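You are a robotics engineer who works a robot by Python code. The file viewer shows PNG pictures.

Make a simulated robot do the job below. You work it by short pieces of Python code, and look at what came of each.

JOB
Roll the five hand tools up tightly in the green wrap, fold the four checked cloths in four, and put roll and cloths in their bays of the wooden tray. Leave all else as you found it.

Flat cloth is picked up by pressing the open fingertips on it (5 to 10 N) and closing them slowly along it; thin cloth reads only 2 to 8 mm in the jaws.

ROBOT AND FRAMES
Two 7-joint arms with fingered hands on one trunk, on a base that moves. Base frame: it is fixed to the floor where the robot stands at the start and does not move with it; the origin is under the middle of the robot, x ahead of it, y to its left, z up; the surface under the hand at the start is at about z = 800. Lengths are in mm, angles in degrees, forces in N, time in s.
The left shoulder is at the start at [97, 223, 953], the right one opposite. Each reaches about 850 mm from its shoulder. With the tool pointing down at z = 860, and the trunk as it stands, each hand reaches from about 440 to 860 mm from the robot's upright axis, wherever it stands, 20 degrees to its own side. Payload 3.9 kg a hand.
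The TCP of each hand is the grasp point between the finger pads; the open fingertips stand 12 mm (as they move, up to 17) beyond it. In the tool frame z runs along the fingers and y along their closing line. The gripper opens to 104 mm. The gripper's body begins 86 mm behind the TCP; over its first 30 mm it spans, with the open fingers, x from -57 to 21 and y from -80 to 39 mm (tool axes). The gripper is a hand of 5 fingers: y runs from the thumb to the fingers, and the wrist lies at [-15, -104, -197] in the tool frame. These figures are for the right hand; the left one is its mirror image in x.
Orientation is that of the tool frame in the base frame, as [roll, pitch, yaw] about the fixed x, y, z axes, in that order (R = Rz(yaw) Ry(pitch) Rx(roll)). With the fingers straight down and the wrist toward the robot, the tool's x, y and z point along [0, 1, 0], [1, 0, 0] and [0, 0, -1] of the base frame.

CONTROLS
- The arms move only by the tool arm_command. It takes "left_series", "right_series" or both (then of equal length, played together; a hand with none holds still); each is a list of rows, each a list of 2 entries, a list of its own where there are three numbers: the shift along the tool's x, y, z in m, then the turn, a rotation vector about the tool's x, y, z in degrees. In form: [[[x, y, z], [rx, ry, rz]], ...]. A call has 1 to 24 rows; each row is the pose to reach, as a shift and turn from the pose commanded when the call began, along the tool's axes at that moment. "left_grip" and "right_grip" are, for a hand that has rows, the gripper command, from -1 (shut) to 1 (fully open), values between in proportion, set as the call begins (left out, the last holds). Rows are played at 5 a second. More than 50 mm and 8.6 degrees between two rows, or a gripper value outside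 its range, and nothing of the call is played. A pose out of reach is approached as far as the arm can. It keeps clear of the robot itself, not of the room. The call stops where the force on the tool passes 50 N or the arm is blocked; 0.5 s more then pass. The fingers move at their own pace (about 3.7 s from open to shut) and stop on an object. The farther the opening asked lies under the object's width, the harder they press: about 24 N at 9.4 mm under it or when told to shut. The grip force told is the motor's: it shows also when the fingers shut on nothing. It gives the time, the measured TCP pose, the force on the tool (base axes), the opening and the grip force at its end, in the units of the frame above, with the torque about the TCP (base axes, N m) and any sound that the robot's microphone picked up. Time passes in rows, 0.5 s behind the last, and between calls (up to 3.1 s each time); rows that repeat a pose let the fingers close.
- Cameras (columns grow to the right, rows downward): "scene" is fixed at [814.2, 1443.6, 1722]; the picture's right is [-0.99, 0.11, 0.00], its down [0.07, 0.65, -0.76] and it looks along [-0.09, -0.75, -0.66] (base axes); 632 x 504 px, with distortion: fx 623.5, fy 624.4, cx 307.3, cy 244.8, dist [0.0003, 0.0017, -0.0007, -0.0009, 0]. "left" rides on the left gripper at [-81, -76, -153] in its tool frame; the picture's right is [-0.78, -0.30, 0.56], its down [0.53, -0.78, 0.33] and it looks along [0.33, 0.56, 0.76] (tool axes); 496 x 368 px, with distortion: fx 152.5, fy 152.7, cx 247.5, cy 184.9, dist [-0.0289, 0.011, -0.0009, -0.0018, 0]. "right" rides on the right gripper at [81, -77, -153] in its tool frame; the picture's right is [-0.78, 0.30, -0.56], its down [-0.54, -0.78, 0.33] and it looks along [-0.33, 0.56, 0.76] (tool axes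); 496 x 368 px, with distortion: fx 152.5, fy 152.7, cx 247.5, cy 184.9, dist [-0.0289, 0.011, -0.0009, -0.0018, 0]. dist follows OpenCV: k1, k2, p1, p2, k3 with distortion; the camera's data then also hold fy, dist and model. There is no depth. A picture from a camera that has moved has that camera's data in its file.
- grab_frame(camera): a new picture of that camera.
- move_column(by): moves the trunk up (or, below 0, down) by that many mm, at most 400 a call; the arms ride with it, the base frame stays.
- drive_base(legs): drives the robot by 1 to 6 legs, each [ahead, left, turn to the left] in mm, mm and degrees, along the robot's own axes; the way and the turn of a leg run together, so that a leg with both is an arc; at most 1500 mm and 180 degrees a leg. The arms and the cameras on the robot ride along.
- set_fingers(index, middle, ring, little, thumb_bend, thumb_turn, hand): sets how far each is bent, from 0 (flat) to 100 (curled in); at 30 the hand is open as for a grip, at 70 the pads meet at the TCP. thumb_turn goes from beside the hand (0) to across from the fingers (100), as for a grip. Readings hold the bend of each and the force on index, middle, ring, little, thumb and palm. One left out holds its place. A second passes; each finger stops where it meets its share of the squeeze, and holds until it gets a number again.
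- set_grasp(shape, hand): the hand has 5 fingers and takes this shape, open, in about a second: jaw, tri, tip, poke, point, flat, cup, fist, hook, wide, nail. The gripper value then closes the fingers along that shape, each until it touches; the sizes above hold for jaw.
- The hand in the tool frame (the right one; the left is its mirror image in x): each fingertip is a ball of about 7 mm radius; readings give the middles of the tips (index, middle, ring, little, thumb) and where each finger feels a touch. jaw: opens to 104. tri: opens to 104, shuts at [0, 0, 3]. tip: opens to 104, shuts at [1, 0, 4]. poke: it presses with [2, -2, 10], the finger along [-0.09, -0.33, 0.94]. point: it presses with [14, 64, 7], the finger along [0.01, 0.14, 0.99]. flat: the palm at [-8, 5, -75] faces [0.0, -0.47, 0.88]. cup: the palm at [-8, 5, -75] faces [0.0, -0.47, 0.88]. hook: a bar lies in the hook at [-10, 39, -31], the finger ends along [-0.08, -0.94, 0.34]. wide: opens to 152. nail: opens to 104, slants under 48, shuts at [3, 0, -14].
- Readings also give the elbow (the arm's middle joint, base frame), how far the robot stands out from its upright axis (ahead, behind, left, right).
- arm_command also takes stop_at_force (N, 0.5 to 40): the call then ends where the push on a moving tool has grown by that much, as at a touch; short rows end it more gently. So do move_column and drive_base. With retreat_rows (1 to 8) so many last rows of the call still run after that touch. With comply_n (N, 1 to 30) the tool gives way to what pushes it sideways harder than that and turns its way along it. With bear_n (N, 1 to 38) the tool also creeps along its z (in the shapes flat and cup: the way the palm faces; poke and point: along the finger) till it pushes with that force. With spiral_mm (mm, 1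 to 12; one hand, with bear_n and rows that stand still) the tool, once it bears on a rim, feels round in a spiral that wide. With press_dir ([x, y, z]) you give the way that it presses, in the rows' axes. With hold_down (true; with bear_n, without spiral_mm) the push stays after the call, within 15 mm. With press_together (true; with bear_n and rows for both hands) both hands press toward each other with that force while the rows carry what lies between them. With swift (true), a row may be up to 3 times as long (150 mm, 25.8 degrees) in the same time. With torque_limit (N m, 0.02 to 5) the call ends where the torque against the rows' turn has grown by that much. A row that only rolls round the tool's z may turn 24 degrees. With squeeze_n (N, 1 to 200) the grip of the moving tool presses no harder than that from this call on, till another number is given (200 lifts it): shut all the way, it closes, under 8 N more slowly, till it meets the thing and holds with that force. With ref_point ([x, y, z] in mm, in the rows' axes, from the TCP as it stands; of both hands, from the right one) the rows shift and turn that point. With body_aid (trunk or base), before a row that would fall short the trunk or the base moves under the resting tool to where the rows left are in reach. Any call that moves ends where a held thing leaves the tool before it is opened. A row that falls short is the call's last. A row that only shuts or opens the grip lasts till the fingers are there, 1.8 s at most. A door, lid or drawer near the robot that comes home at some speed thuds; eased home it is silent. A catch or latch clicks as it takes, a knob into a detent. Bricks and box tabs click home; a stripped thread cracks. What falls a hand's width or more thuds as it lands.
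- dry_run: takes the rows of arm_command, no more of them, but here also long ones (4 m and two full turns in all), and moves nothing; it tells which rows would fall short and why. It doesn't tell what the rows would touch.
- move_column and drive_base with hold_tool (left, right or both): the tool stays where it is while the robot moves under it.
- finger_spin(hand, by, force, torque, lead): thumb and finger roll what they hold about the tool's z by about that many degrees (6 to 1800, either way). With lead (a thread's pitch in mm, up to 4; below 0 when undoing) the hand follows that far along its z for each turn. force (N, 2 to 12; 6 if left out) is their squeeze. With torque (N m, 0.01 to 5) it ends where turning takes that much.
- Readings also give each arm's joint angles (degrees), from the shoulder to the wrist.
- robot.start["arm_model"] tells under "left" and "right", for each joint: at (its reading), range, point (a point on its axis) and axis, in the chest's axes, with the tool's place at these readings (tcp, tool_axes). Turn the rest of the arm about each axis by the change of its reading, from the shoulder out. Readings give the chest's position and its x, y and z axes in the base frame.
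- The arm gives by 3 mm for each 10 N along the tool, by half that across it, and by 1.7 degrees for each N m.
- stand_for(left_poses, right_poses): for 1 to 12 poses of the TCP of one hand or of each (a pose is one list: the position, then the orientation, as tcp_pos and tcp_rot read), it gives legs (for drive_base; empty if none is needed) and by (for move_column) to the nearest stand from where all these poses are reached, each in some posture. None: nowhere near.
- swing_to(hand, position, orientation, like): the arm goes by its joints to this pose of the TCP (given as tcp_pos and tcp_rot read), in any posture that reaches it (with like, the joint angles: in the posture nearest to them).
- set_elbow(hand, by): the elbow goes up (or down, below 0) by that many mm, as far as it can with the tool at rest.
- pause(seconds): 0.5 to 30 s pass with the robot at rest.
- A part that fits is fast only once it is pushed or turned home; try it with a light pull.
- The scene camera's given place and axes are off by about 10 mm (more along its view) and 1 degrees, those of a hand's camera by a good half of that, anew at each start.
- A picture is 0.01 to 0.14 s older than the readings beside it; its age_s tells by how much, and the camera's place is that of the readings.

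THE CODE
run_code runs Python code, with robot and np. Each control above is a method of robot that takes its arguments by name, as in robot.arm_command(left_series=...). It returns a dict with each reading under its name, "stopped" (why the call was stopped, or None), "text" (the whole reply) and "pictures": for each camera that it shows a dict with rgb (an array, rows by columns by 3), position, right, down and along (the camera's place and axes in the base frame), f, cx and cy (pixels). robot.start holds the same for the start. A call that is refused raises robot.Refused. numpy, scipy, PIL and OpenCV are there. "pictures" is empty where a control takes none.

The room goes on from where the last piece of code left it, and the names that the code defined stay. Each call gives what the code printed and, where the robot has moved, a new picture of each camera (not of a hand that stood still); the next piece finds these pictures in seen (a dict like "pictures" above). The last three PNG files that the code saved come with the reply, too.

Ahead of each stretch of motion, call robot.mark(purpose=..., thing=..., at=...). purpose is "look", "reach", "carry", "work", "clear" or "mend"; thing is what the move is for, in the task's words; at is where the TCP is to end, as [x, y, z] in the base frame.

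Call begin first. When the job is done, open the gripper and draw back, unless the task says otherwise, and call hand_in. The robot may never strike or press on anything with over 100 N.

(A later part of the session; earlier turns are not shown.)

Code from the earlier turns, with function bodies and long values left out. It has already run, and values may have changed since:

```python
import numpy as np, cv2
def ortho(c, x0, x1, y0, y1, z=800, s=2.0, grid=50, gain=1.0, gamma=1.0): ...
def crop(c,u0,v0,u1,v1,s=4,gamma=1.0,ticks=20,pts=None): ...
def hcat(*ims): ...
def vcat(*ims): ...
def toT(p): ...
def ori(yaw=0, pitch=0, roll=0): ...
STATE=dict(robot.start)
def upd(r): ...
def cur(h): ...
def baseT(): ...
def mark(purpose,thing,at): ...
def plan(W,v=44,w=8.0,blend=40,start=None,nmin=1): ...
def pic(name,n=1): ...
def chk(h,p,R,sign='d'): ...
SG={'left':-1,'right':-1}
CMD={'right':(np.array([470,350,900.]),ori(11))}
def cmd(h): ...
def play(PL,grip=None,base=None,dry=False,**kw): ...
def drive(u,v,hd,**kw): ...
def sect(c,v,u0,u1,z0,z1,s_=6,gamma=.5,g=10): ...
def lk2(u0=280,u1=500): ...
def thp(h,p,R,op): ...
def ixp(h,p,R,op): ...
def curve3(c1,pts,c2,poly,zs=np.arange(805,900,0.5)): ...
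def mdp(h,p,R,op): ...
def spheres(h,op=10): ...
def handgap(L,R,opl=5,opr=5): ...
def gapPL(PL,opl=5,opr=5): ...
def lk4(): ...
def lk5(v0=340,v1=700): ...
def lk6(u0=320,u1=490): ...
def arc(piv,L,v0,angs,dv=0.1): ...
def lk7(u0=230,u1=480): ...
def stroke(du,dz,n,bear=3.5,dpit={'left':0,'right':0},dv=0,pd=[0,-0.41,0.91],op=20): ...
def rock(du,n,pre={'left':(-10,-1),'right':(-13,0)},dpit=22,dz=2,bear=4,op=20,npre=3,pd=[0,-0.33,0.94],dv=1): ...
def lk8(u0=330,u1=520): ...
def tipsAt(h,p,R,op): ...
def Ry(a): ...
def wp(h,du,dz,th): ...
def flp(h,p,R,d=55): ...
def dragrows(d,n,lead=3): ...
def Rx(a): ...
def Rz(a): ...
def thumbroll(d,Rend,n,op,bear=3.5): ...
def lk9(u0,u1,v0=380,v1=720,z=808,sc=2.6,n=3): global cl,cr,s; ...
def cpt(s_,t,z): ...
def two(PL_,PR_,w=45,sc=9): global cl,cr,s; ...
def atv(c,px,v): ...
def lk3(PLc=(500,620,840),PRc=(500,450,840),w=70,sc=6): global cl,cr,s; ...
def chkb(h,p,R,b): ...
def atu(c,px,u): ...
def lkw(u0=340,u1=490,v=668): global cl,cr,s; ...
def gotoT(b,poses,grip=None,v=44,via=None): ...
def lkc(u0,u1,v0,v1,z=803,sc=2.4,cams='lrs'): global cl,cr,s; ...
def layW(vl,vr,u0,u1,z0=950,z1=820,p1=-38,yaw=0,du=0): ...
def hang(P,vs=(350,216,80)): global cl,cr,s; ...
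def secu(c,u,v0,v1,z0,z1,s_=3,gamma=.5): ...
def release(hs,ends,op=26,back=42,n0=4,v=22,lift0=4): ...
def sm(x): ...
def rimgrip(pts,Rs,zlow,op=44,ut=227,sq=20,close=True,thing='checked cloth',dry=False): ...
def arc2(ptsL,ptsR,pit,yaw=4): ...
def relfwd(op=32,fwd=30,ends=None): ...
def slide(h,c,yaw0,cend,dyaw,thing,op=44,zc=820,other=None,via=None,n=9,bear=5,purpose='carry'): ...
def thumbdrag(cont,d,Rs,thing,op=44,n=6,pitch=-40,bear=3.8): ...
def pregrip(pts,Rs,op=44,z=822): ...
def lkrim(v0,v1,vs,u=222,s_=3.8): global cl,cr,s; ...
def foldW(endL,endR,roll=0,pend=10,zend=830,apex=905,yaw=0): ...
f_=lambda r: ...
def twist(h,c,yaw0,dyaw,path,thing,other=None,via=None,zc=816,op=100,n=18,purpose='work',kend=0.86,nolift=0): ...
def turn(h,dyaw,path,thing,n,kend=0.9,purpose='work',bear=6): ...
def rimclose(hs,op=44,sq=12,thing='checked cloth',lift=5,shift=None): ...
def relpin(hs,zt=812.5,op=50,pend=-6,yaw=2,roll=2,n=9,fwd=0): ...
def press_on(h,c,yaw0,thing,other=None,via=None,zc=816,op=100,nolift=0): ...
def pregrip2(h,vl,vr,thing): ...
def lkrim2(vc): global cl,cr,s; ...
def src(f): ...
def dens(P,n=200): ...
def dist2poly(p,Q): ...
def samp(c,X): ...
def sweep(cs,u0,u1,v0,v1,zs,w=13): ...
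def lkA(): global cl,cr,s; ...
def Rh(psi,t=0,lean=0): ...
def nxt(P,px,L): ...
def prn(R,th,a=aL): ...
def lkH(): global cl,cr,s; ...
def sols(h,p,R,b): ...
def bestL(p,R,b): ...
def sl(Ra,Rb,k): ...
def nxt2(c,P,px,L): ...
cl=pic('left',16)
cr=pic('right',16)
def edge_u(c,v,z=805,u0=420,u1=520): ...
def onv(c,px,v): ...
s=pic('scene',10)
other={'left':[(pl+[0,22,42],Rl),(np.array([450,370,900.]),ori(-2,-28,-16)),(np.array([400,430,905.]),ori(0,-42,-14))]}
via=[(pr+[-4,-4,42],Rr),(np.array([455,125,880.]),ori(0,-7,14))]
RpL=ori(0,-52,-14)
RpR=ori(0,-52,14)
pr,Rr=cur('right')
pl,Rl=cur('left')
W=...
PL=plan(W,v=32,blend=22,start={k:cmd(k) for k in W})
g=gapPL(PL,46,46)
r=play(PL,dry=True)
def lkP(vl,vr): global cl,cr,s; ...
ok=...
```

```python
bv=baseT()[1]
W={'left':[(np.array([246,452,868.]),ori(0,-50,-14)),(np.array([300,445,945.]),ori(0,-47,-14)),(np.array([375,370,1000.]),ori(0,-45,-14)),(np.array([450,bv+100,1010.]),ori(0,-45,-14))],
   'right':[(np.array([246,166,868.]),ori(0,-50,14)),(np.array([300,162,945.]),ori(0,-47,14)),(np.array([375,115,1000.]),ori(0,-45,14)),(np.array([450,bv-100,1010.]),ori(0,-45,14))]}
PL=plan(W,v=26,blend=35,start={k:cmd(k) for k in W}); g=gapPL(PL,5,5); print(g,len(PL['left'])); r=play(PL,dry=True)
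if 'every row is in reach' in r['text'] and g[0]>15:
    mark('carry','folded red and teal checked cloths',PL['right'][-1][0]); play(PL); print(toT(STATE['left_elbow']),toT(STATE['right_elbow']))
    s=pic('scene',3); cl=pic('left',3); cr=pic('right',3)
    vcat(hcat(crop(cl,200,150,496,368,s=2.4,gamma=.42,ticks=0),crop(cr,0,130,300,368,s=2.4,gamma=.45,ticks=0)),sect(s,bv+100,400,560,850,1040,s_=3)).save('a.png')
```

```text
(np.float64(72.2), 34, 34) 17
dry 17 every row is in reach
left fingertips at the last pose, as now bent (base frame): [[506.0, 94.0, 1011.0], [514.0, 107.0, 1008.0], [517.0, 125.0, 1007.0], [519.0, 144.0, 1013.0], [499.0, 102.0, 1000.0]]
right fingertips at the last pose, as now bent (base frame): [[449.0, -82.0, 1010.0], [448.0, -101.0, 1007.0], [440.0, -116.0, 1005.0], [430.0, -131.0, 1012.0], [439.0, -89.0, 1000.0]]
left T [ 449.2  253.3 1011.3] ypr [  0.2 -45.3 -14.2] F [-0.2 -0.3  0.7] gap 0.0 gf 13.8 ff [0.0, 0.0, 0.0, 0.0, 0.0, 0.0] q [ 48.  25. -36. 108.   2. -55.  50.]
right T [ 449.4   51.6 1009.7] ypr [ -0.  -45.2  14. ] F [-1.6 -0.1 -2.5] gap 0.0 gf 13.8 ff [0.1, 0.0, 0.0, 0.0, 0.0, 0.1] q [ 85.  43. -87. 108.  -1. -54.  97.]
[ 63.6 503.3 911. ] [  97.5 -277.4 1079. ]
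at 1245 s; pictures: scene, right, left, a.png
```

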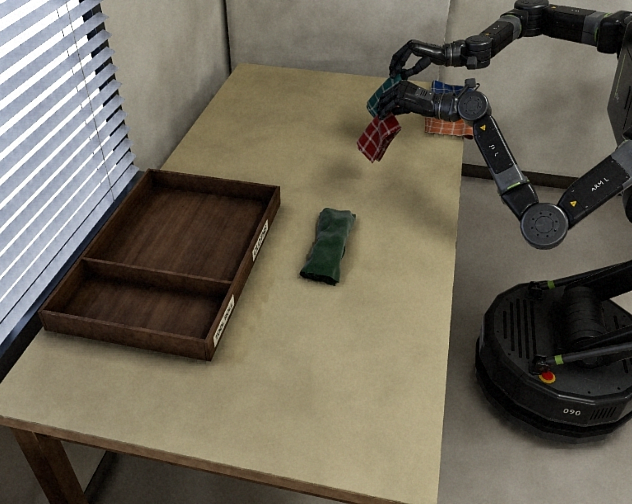

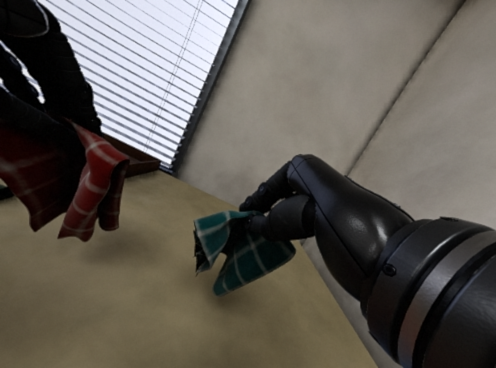

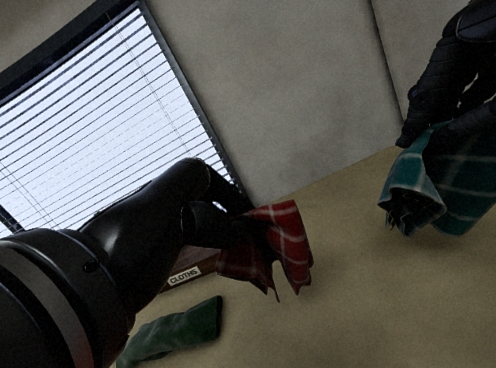

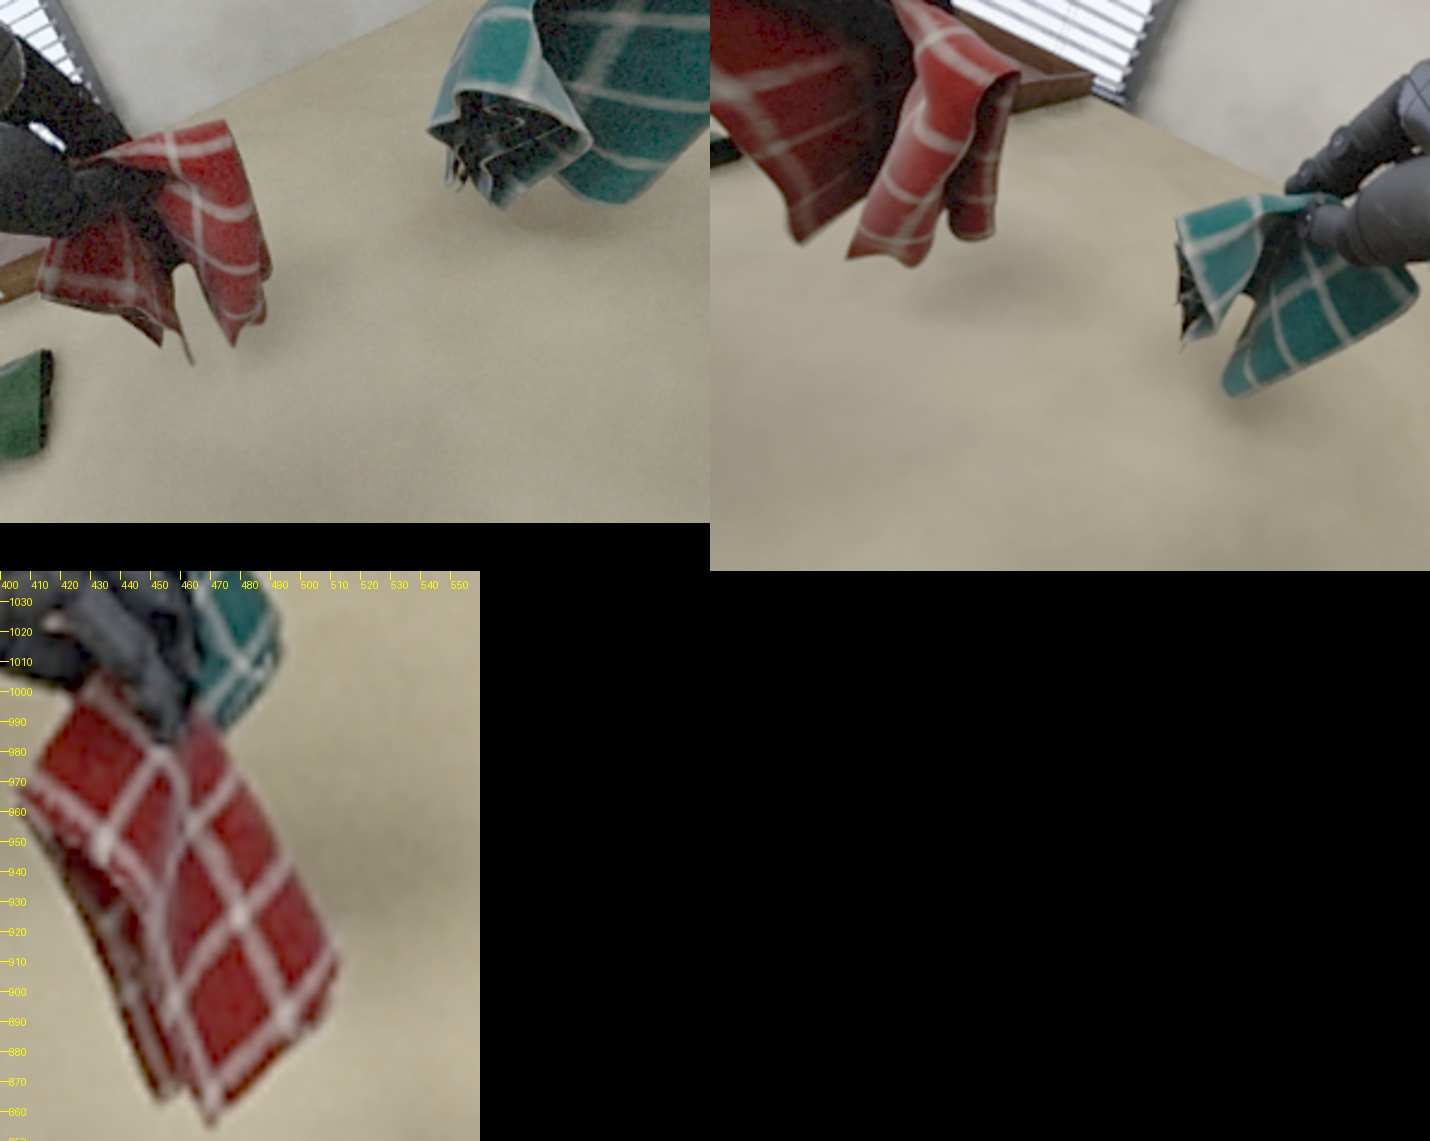

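```python
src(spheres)
def elb(h,p,R,b):
    S=[x for x in sols(h,p,R,b) if x[0][5]*SG[h]>0 and x[1]>8 and (x[2][1]-b[1])*(1 if h=='left' else -1)>170]
    if not S: return None
    z=[x[2][2] for x in S]; q,mg,el=max(S,key=lambda x:x[1]); return int(min(z)),int(max(z)),int(mg),el.round().astype(int).tolist()
for b in ((100,591,0),(145,591,0)):
    print(b)
    for P,pt in (((615,670,1005),-25),((648,670,950),-18),((690,670,915),-10),((800,670,850),-5),((860,670,836),-3),((890,670,832),-10),((955,670,830),-36)):
        print(P,pt,elb('left',P,ori(0,pt,-14),b))
```

```text
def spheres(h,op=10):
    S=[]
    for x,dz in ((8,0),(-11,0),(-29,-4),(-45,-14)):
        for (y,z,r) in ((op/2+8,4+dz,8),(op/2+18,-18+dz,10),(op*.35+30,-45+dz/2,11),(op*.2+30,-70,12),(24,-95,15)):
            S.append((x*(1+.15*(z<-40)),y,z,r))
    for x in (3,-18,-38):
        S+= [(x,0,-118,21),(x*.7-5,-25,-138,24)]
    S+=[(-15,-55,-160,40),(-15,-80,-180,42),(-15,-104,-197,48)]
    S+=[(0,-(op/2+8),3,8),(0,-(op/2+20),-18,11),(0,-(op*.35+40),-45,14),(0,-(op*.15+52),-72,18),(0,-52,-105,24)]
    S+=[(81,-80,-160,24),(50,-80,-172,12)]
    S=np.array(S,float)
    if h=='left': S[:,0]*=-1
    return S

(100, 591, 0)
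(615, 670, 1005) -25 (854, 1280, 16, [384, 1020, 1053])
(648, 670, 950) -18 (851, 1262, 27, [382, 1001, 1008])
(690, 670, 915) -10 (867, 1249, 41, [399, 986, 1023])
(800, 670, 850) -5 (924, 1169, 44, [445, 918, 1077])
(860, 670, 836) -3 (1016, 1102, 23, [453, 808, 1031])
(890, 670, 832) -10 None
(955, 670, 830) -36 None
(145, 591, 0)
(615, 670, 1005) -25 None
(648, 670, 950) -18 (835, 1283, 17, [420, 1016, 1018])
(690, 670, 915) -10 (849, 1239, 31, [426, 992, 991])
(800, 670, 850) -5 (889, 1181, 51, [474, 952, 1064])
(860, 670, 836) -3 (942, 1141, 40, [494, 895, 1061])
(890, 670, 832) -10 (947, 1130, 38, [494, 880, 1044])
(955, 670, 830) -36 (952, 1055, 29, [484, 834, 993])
at 1245 s; pictures: none, as the robot has not moved
```

```python
b0=baseT(); b=(122,591,0)
poses={'left':(np.array([618,668,1008.]),ori(0,-28,-14)),'right':(np.array([618,514,1008.]),ori(0,-28,14))}
W={}
for h,(p,R) in poses.items():
    dth=b0[2]-b[2]; W[h]=[(Rz(dth)@(p-np.array([b[0],b[1],0.]))+np.array([b0[0],b0[1],0.]),Rz(dth)@R)]
PL=plan(W,v=26,start={h:cmd(h) for h in W}); g=gapPL(PL,5,5); print(g); r=play(PL,dry=True)
if 'every row is in reach' in r['text'] and g[0]>15:
    mark('carry','folded red and teal checked cloths',poses['right'][0]); play(PL)
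    el={h:toT(STATE[h+'_elbow']) for h in W}; print(el)
    if min(e[2] for e in el.values())>930: drive(*b)
```

```text
(np.float64(26.2), 34, 34)
dry 8 every row is in reach
left fingertips at the last pose, as now bent (base frame): [[363.0, 115.0, 1008.0], [368.0, 131.0, 1003.0], [370.0, 148.0, 1003.0], [374.0, 166.0, 1010.0], [352.0, 125.0, 1000.0]]
right fingertips at the last pose, as now bent (base frame): [[317.0, -16.0, 1007.0], [314.0, -35.0, 1002.0], [307.0, -49.0, 1001.0], [300.0, -66.0, 1010.0], [306.0, -22.0, 1000.0]]
left T [ 304.1  229.3 1008.6] ypr [  0.  -28.4 -14.1] F [-0.  -0.2  0.2] gap 0.0 gf 14.0 ff [0.0, 0.1, 0.0, 0.0, 0.1, 0.0] q [ 48.  23. -36. 133.  12. -93.  52.]
right T [ 304.3   74.1 1008. ] ypr [ -0.2 -27.9  14.3] F [-0.6 -0.4 -2.3] gap 0.0 gf 14.2 ff [0.0, 0.0, 0.0, 0.0, 0.0, 0.0] q [ 92.  46. -86. 133.  25. -78.  95.]
{'left': array([ 65.1, 495.4, 907. ]), 'right': array([  90.8, -289.1, 1109. ])}
at 1247 s; pictures: scene, right, left
```

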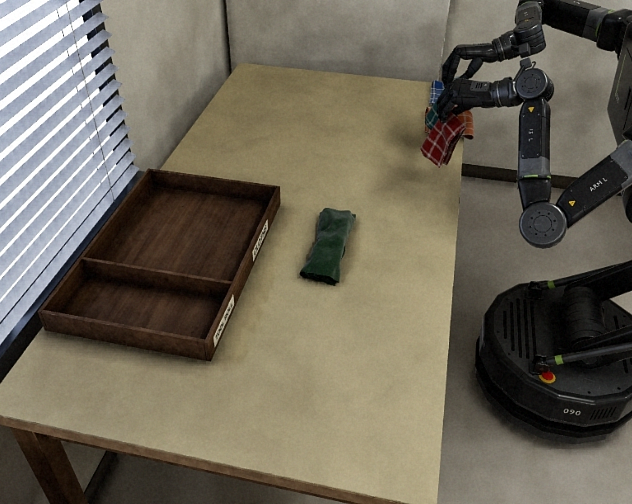

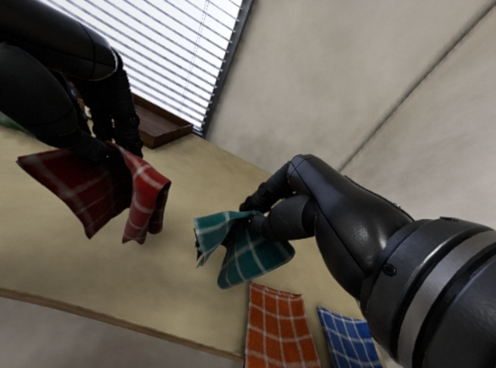

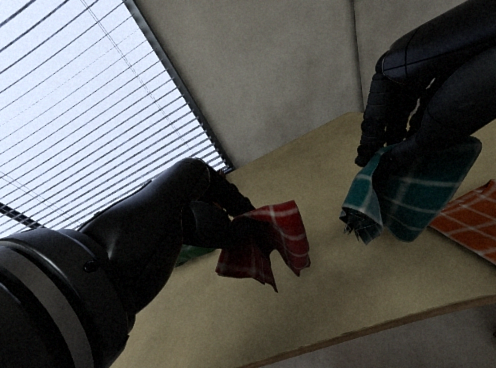

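```python
r=upd(robot.set_elbow(hand='left',by=140)); el={h:toT(STATE[h+'_elbow']) for h in ('left','right')}; print(el,cur('left')[0])
if min(e[2] for e in el.values())>960:
    t0=STATE['time_s']; r=drive(122,591,0); print(r['stopped'],STATE['time_s']-t0)
    s=pic('scene',3); cl=pic('left',3); cr=pic('right',3)
    vcat(hcat(ortho(cl,640,1050,390,800,z=855,s=1.7,gamma=.4,grid=20),ortho(cr,640,1050,390,800,z=855,s=1.7,gamma=.45,grid=20)),sect(s,668,540,720,800,1040,s_=2.6)).save('a.png')
```

```text
{'left': array([  89.5,  582.1, 1043. ]), 'right': array([  90.8, -289.1, 1109. ])} [ 304.2  229.2 1008.8]
left T [ 614.   669.  1008.2] ypr [ -0.6 -28.3 -14.1] F [-0.3 -0.2  0.3] gap 0.0 gf 14.1 ff [0.1, 0.0, 0.0, 0.1, 0.0, 0.1] q [ 76.  42. -68. 133.  22. -83.  83.]
right T [ 612.9  513.6 1007.5] ypr [ -0.5 -27.9  14.2] F [-0.8 -0.2 -2.3] gap 0.0 gf 13.7 ff [0.0, 0.0, 0.0, 0.0, 0.0, 0.1] q [ 92.  46. -86. 133.  25. -78.  95.]
base [118.7 595.6  -0.4]
None 3.6000000000001364
at 1254 s; pictures: scene, right, left, a.png
```

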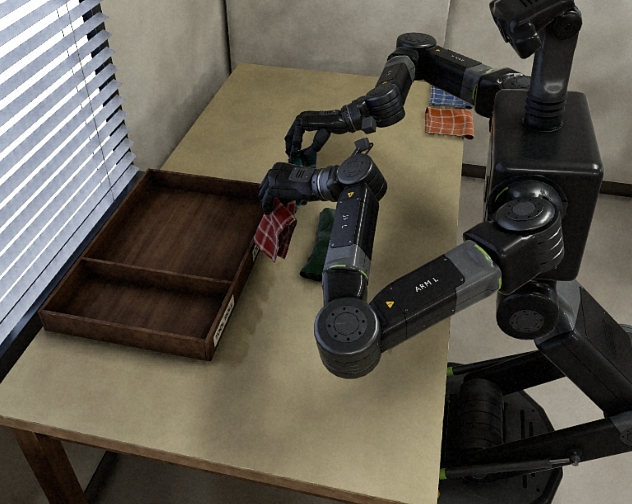

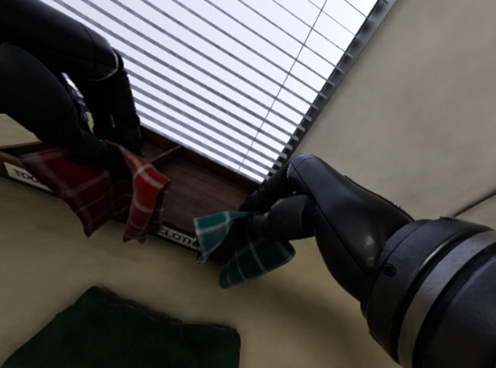

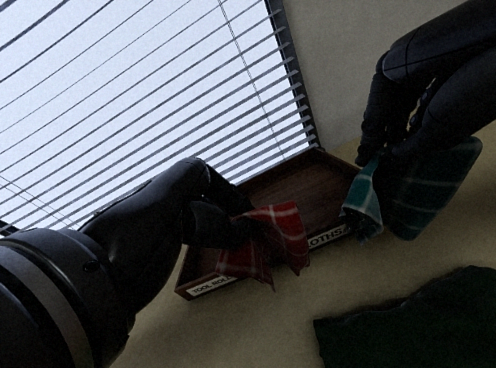

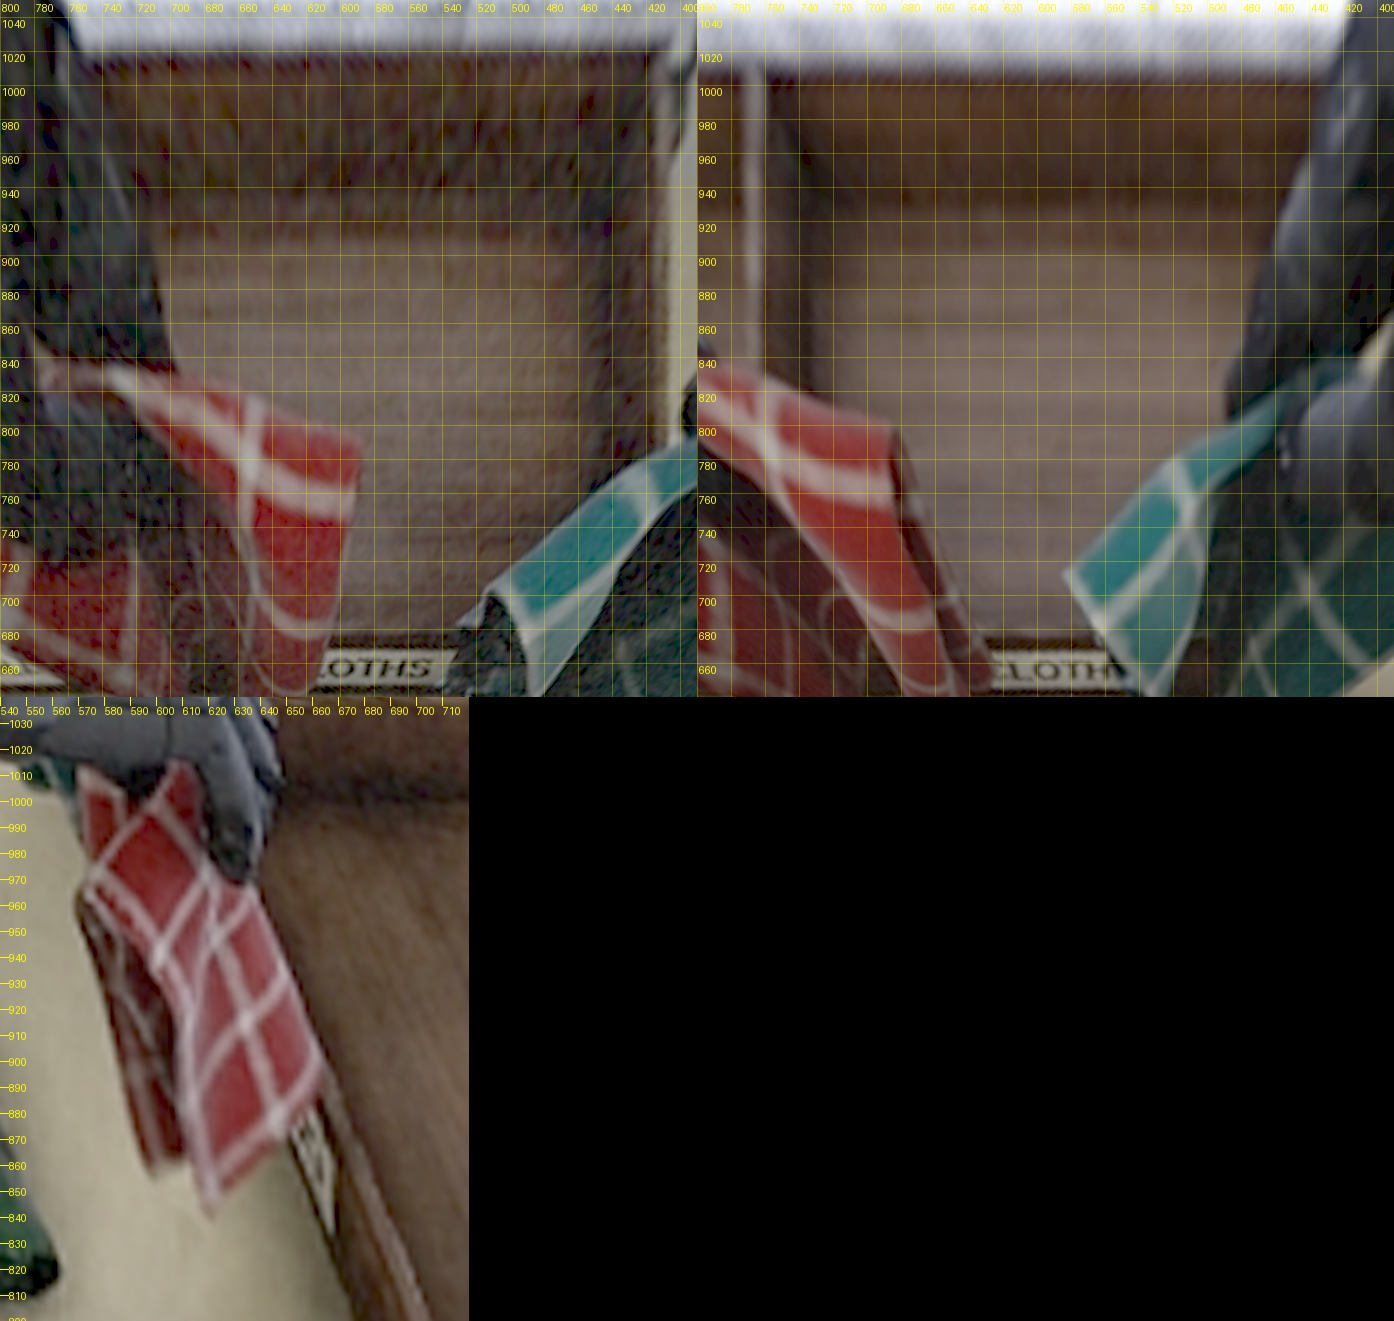

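```python
CMD.clear()
def pairW(pts,vl=667,vr=513,roll=14):
    return {'left':[(np.array([u,vl,z],float),ori(0,pt,-roll)) for u,z,pt in pts],'right':[(np.array([u,vr,z],float),ori(0,pt,roll)) for u,z,pt in pts]}
W=pairW([(618,956,-20),(662,938,-12),(712,895,-5),(755,873,-3)])
PL=plan(W,v=18,blend=18,start={h:cmd(h) for h in W}); g=gapPL(PL,5,5); print(g,len(PL['left'])); r=play(PL,dry=True)
def lkT(z=820):
    global s,cl,cr
    s=pic('scene',6); cl=pic('left',8); cr=pic('right',8)
    vcat(hcat(ortho(cl,640,1030,400,790,z=z,s=1.8,gamma=.36,grid=20),ortho(cr,640,1030,400,790,z=z,s=1.8,gamma=.42,grid=20)),crop(s,80,150,310,290,s=5,gamma=.45,ticks=0)).save('a.png')
if 'every row is in reach' in r['text'] and g[0]>15:
    mark('carry','folded red and teal checked cloths',PL['right'][-1][0]); play(PL); lkT(850)
```

```text
(np.float64(26.2), 34, 34) 14
dry 14 every row is in reach
left fingertips at the last pose, as now bent (base frame): [[926.0, 392.0, 870.0], [929.0, 409.0, 866.0], [931.0, 425.0, 867.0], [938.0, 443.0, 875.0], [913.0, 403.0, 869.0]]
right fingertips at the last pose, as now bent (base frame): [[881.0, 261.0, 872.0], [876.0, 244.0, 866.0], [868.0, 229.0, 866.0], [865.0, 212.0, 875.0], [867.0, 257.0, 869.0]]
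left T [755.  666.4 873.4] ypr [ -0.  -3. -14.] F [-0.2 -0.1 -0.2] gap 0.0 gf 14.0 ff [0.1, 0.0, 0.0, 0.0, 0.1, 0.0] q [ 74.  28. -69.  84.  45. -64.  60.]
right T [754.9 512.1 873.5] ypr [-0.1 -3.2 13.9] F [ 0.  -0.4 -1.1] gap 0.0 gf 14.0 ff [0.1, 0.1, 0.0, 0.0, 0.0, 0.0] q [ 86.  31. -89.  84.  53. -54.  68.]
at 1259 s; pictures: scene, right, left, a.png
```

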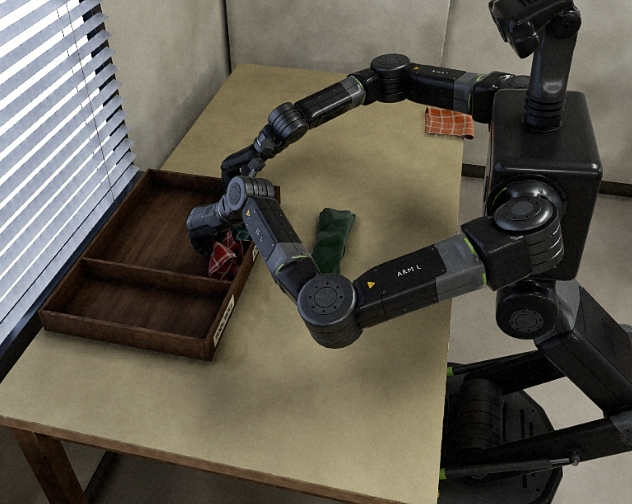

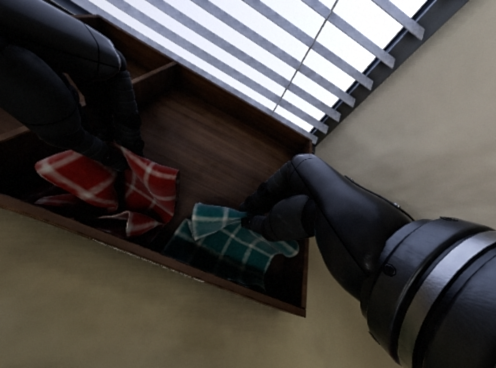

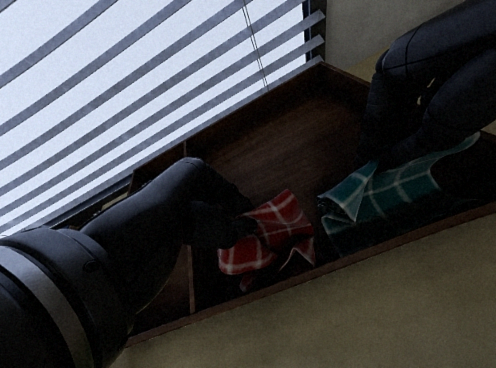

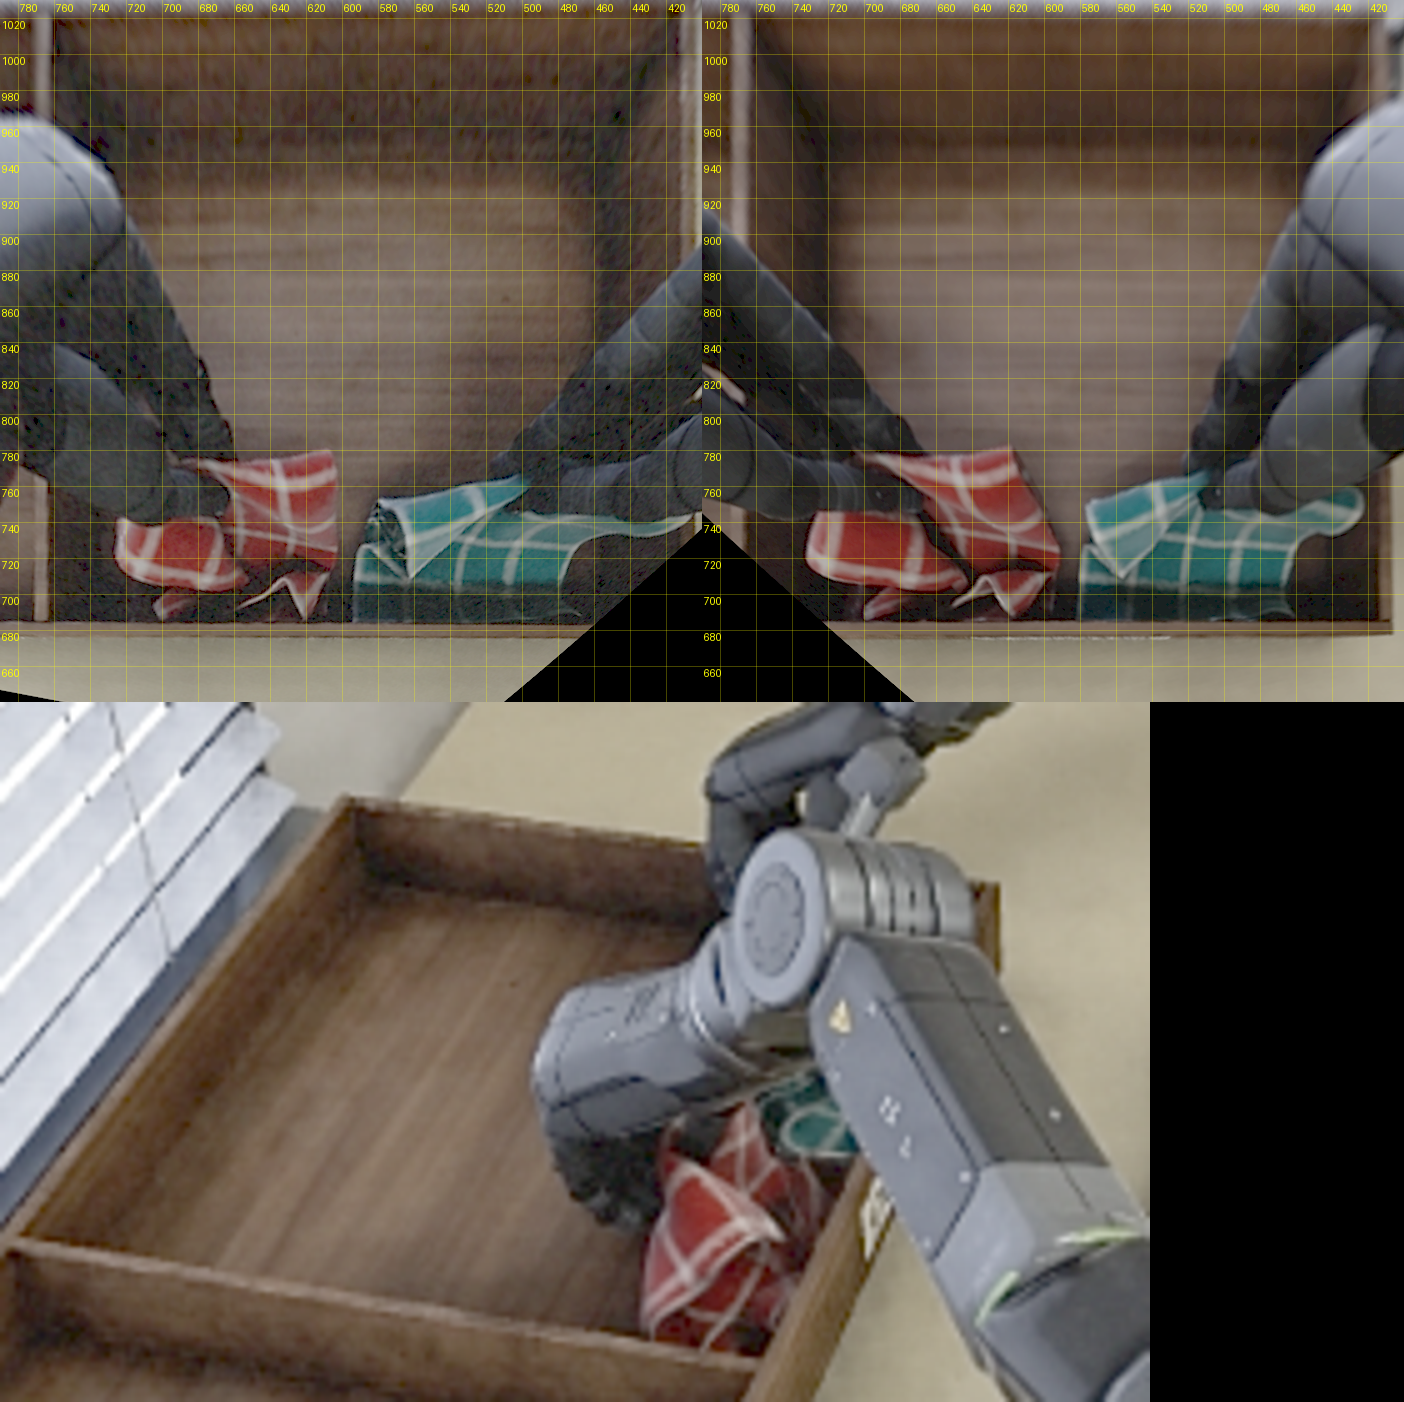

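```python
cl=pic('left',20); cr=pic('right',20)
crop(cr,20,130,310,300,s=5,gamma=.33,ticks=0).save('a.png'); crop(cl,205,125,496,305,s=5,gamma=.26,ticks=0).save('b.png')
```

```text
at 1259 s; pictures: a.png, b.png
```

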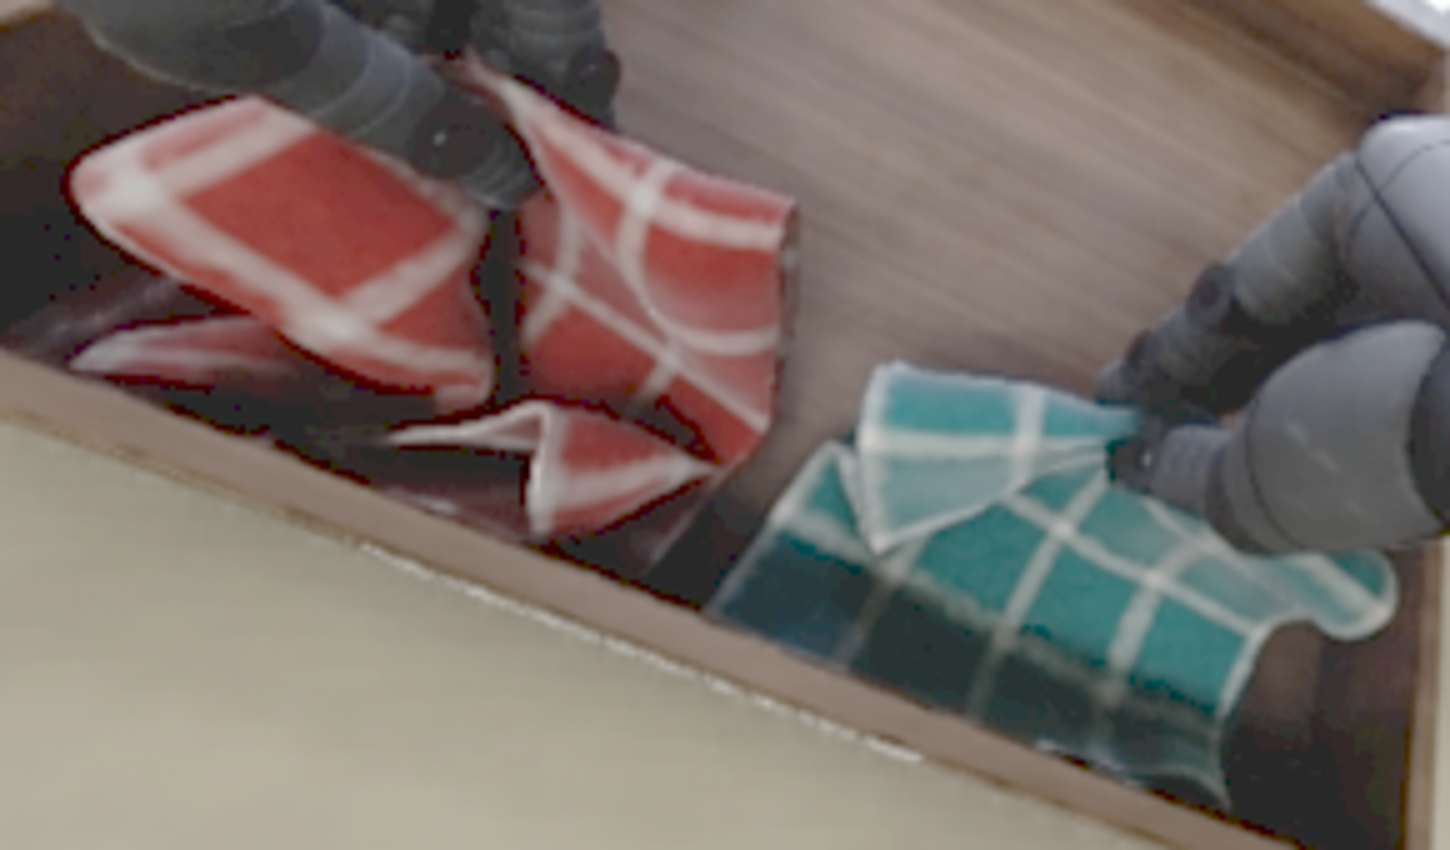

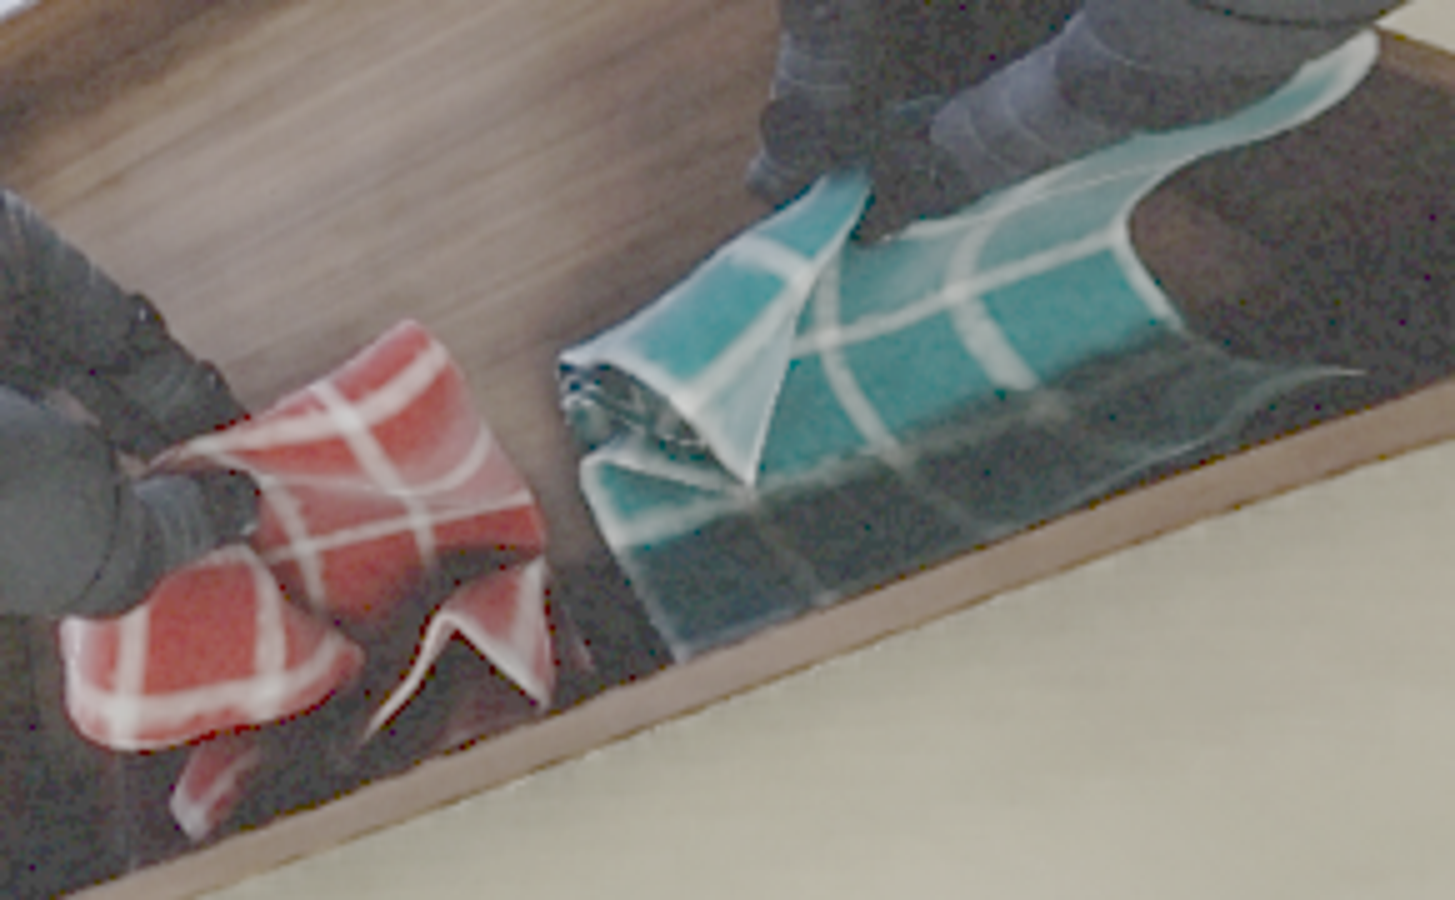

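```python
W=pairW([(790,862,6),(825,846,10),(842,840,8)],vl=668,vr=508)
PL=plan(W,v=16,blend=18,start={h:cmd(h) for h in W}); g=gapPL(PL,5,5); print(g,len(PL['left'])); r=play(PL,dry=True)
if 'every row is in reach' in r['text'] and g[0]>15:
    mark('carry','folded red and teal checked cloths',PL['right'][-1][0]); play(PL); lkT(822)
```

```text
(np.float64(27.5), 34, 34) 8
dry 8 every row is in reach
left fingertips at the last pose, as now bent (base frame): [[1008.0, 367.0, 837.0], [1011.0, 383.0, 833.0], [1013.0, 400.0, 834.0], [1022.0, 417.0, 842.0], [996.0, 377.0, 838.0]]
right fingertips at the last pose, as now bent (base frame): [[962.0, 230.0, 839.0], [956.0, 213.0, 833.0], [948.0, 198.0, 833.0], [946.0, 180.0, 842.0], [948.0, 225.0, 838.0]]
left T [842.  668.2 840.2] ypr [ -0.1   8.2 -14. ] F [-0.5  0.2 -0.1] gap 0.0 gf 13.7 ff [0.0, 0.0, 0.1, 0.1, 0.1, 0.0] q [ 81.   6. -65.  32.  62. -58.  29.]
right T [842.7 507.6 840.5] ypr [-0.2  7.8 14.1] F [-0.2 -0.6 -1.2] gap 0.0 gf 14.3 ff [0.0, 0.0, 0.1, 0.0, 0.1, 0.0] q [ 85.   8. -82.  32.  78. -54.  29.]
at 1262 s; pictures: scene, right, left, a.png
```

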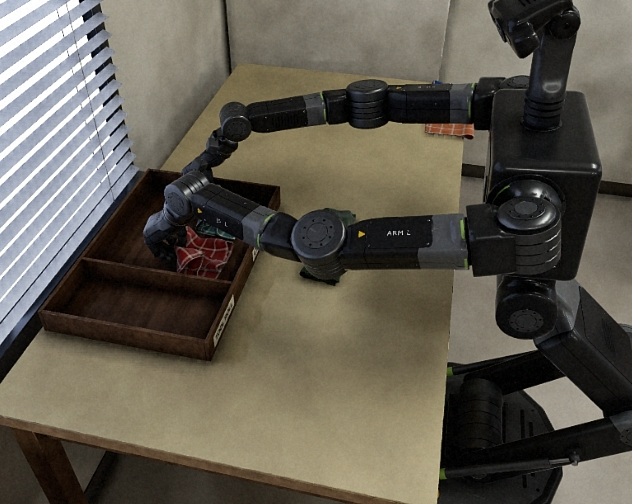

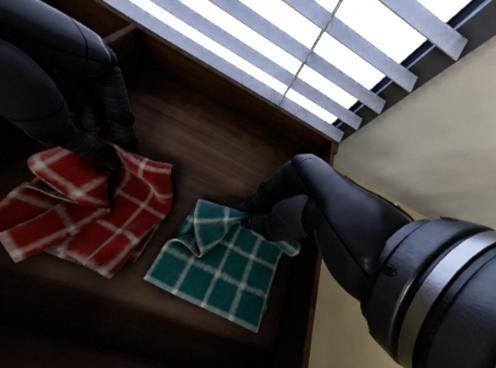

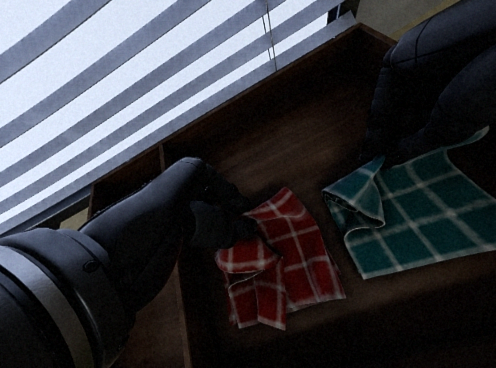

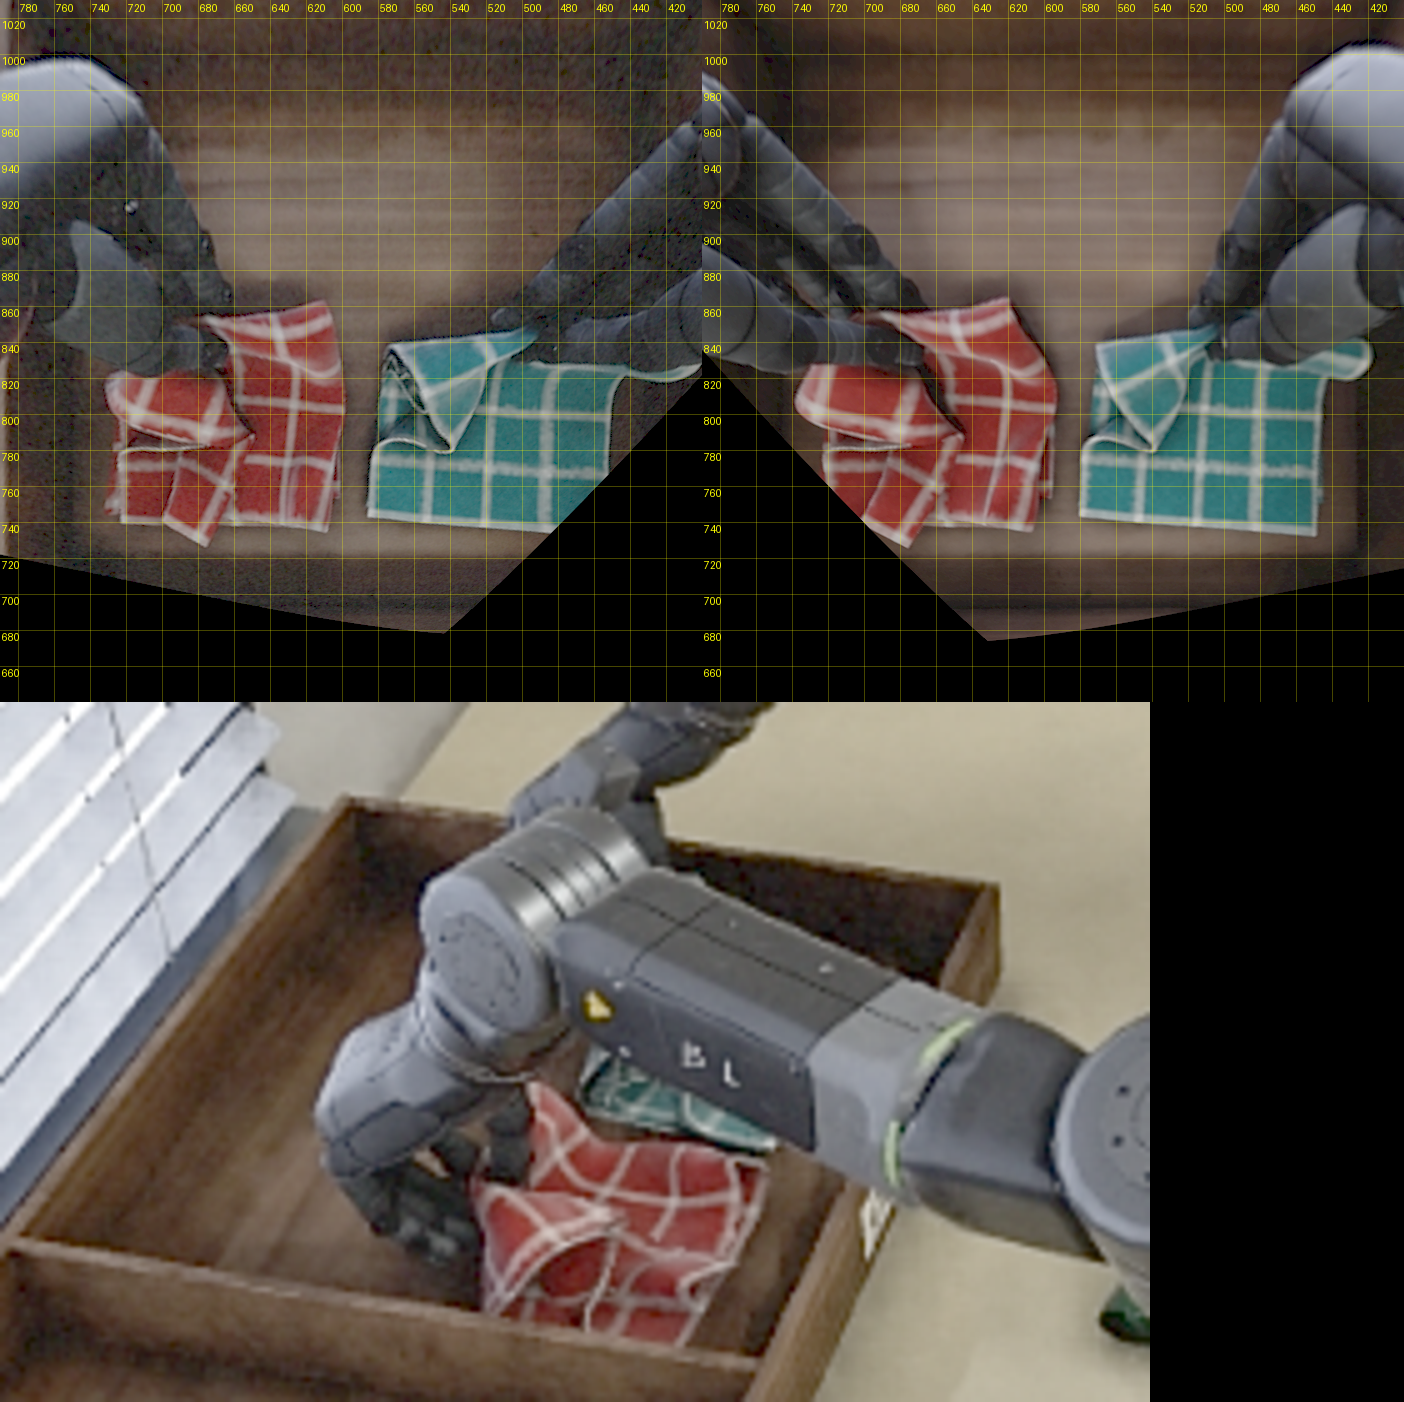

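```python
cl=pic('left',24); cr=pic('right',20)
crop(cr,0,130,190,290,s=7,gamma=.33,ticks=10).save('a.png'); crop(cl,200,175,360,345,s=7,gamma=.26,ticks=10).save('b.png')
```

```text
at 1262 s; pictures: a.png, b.png
```

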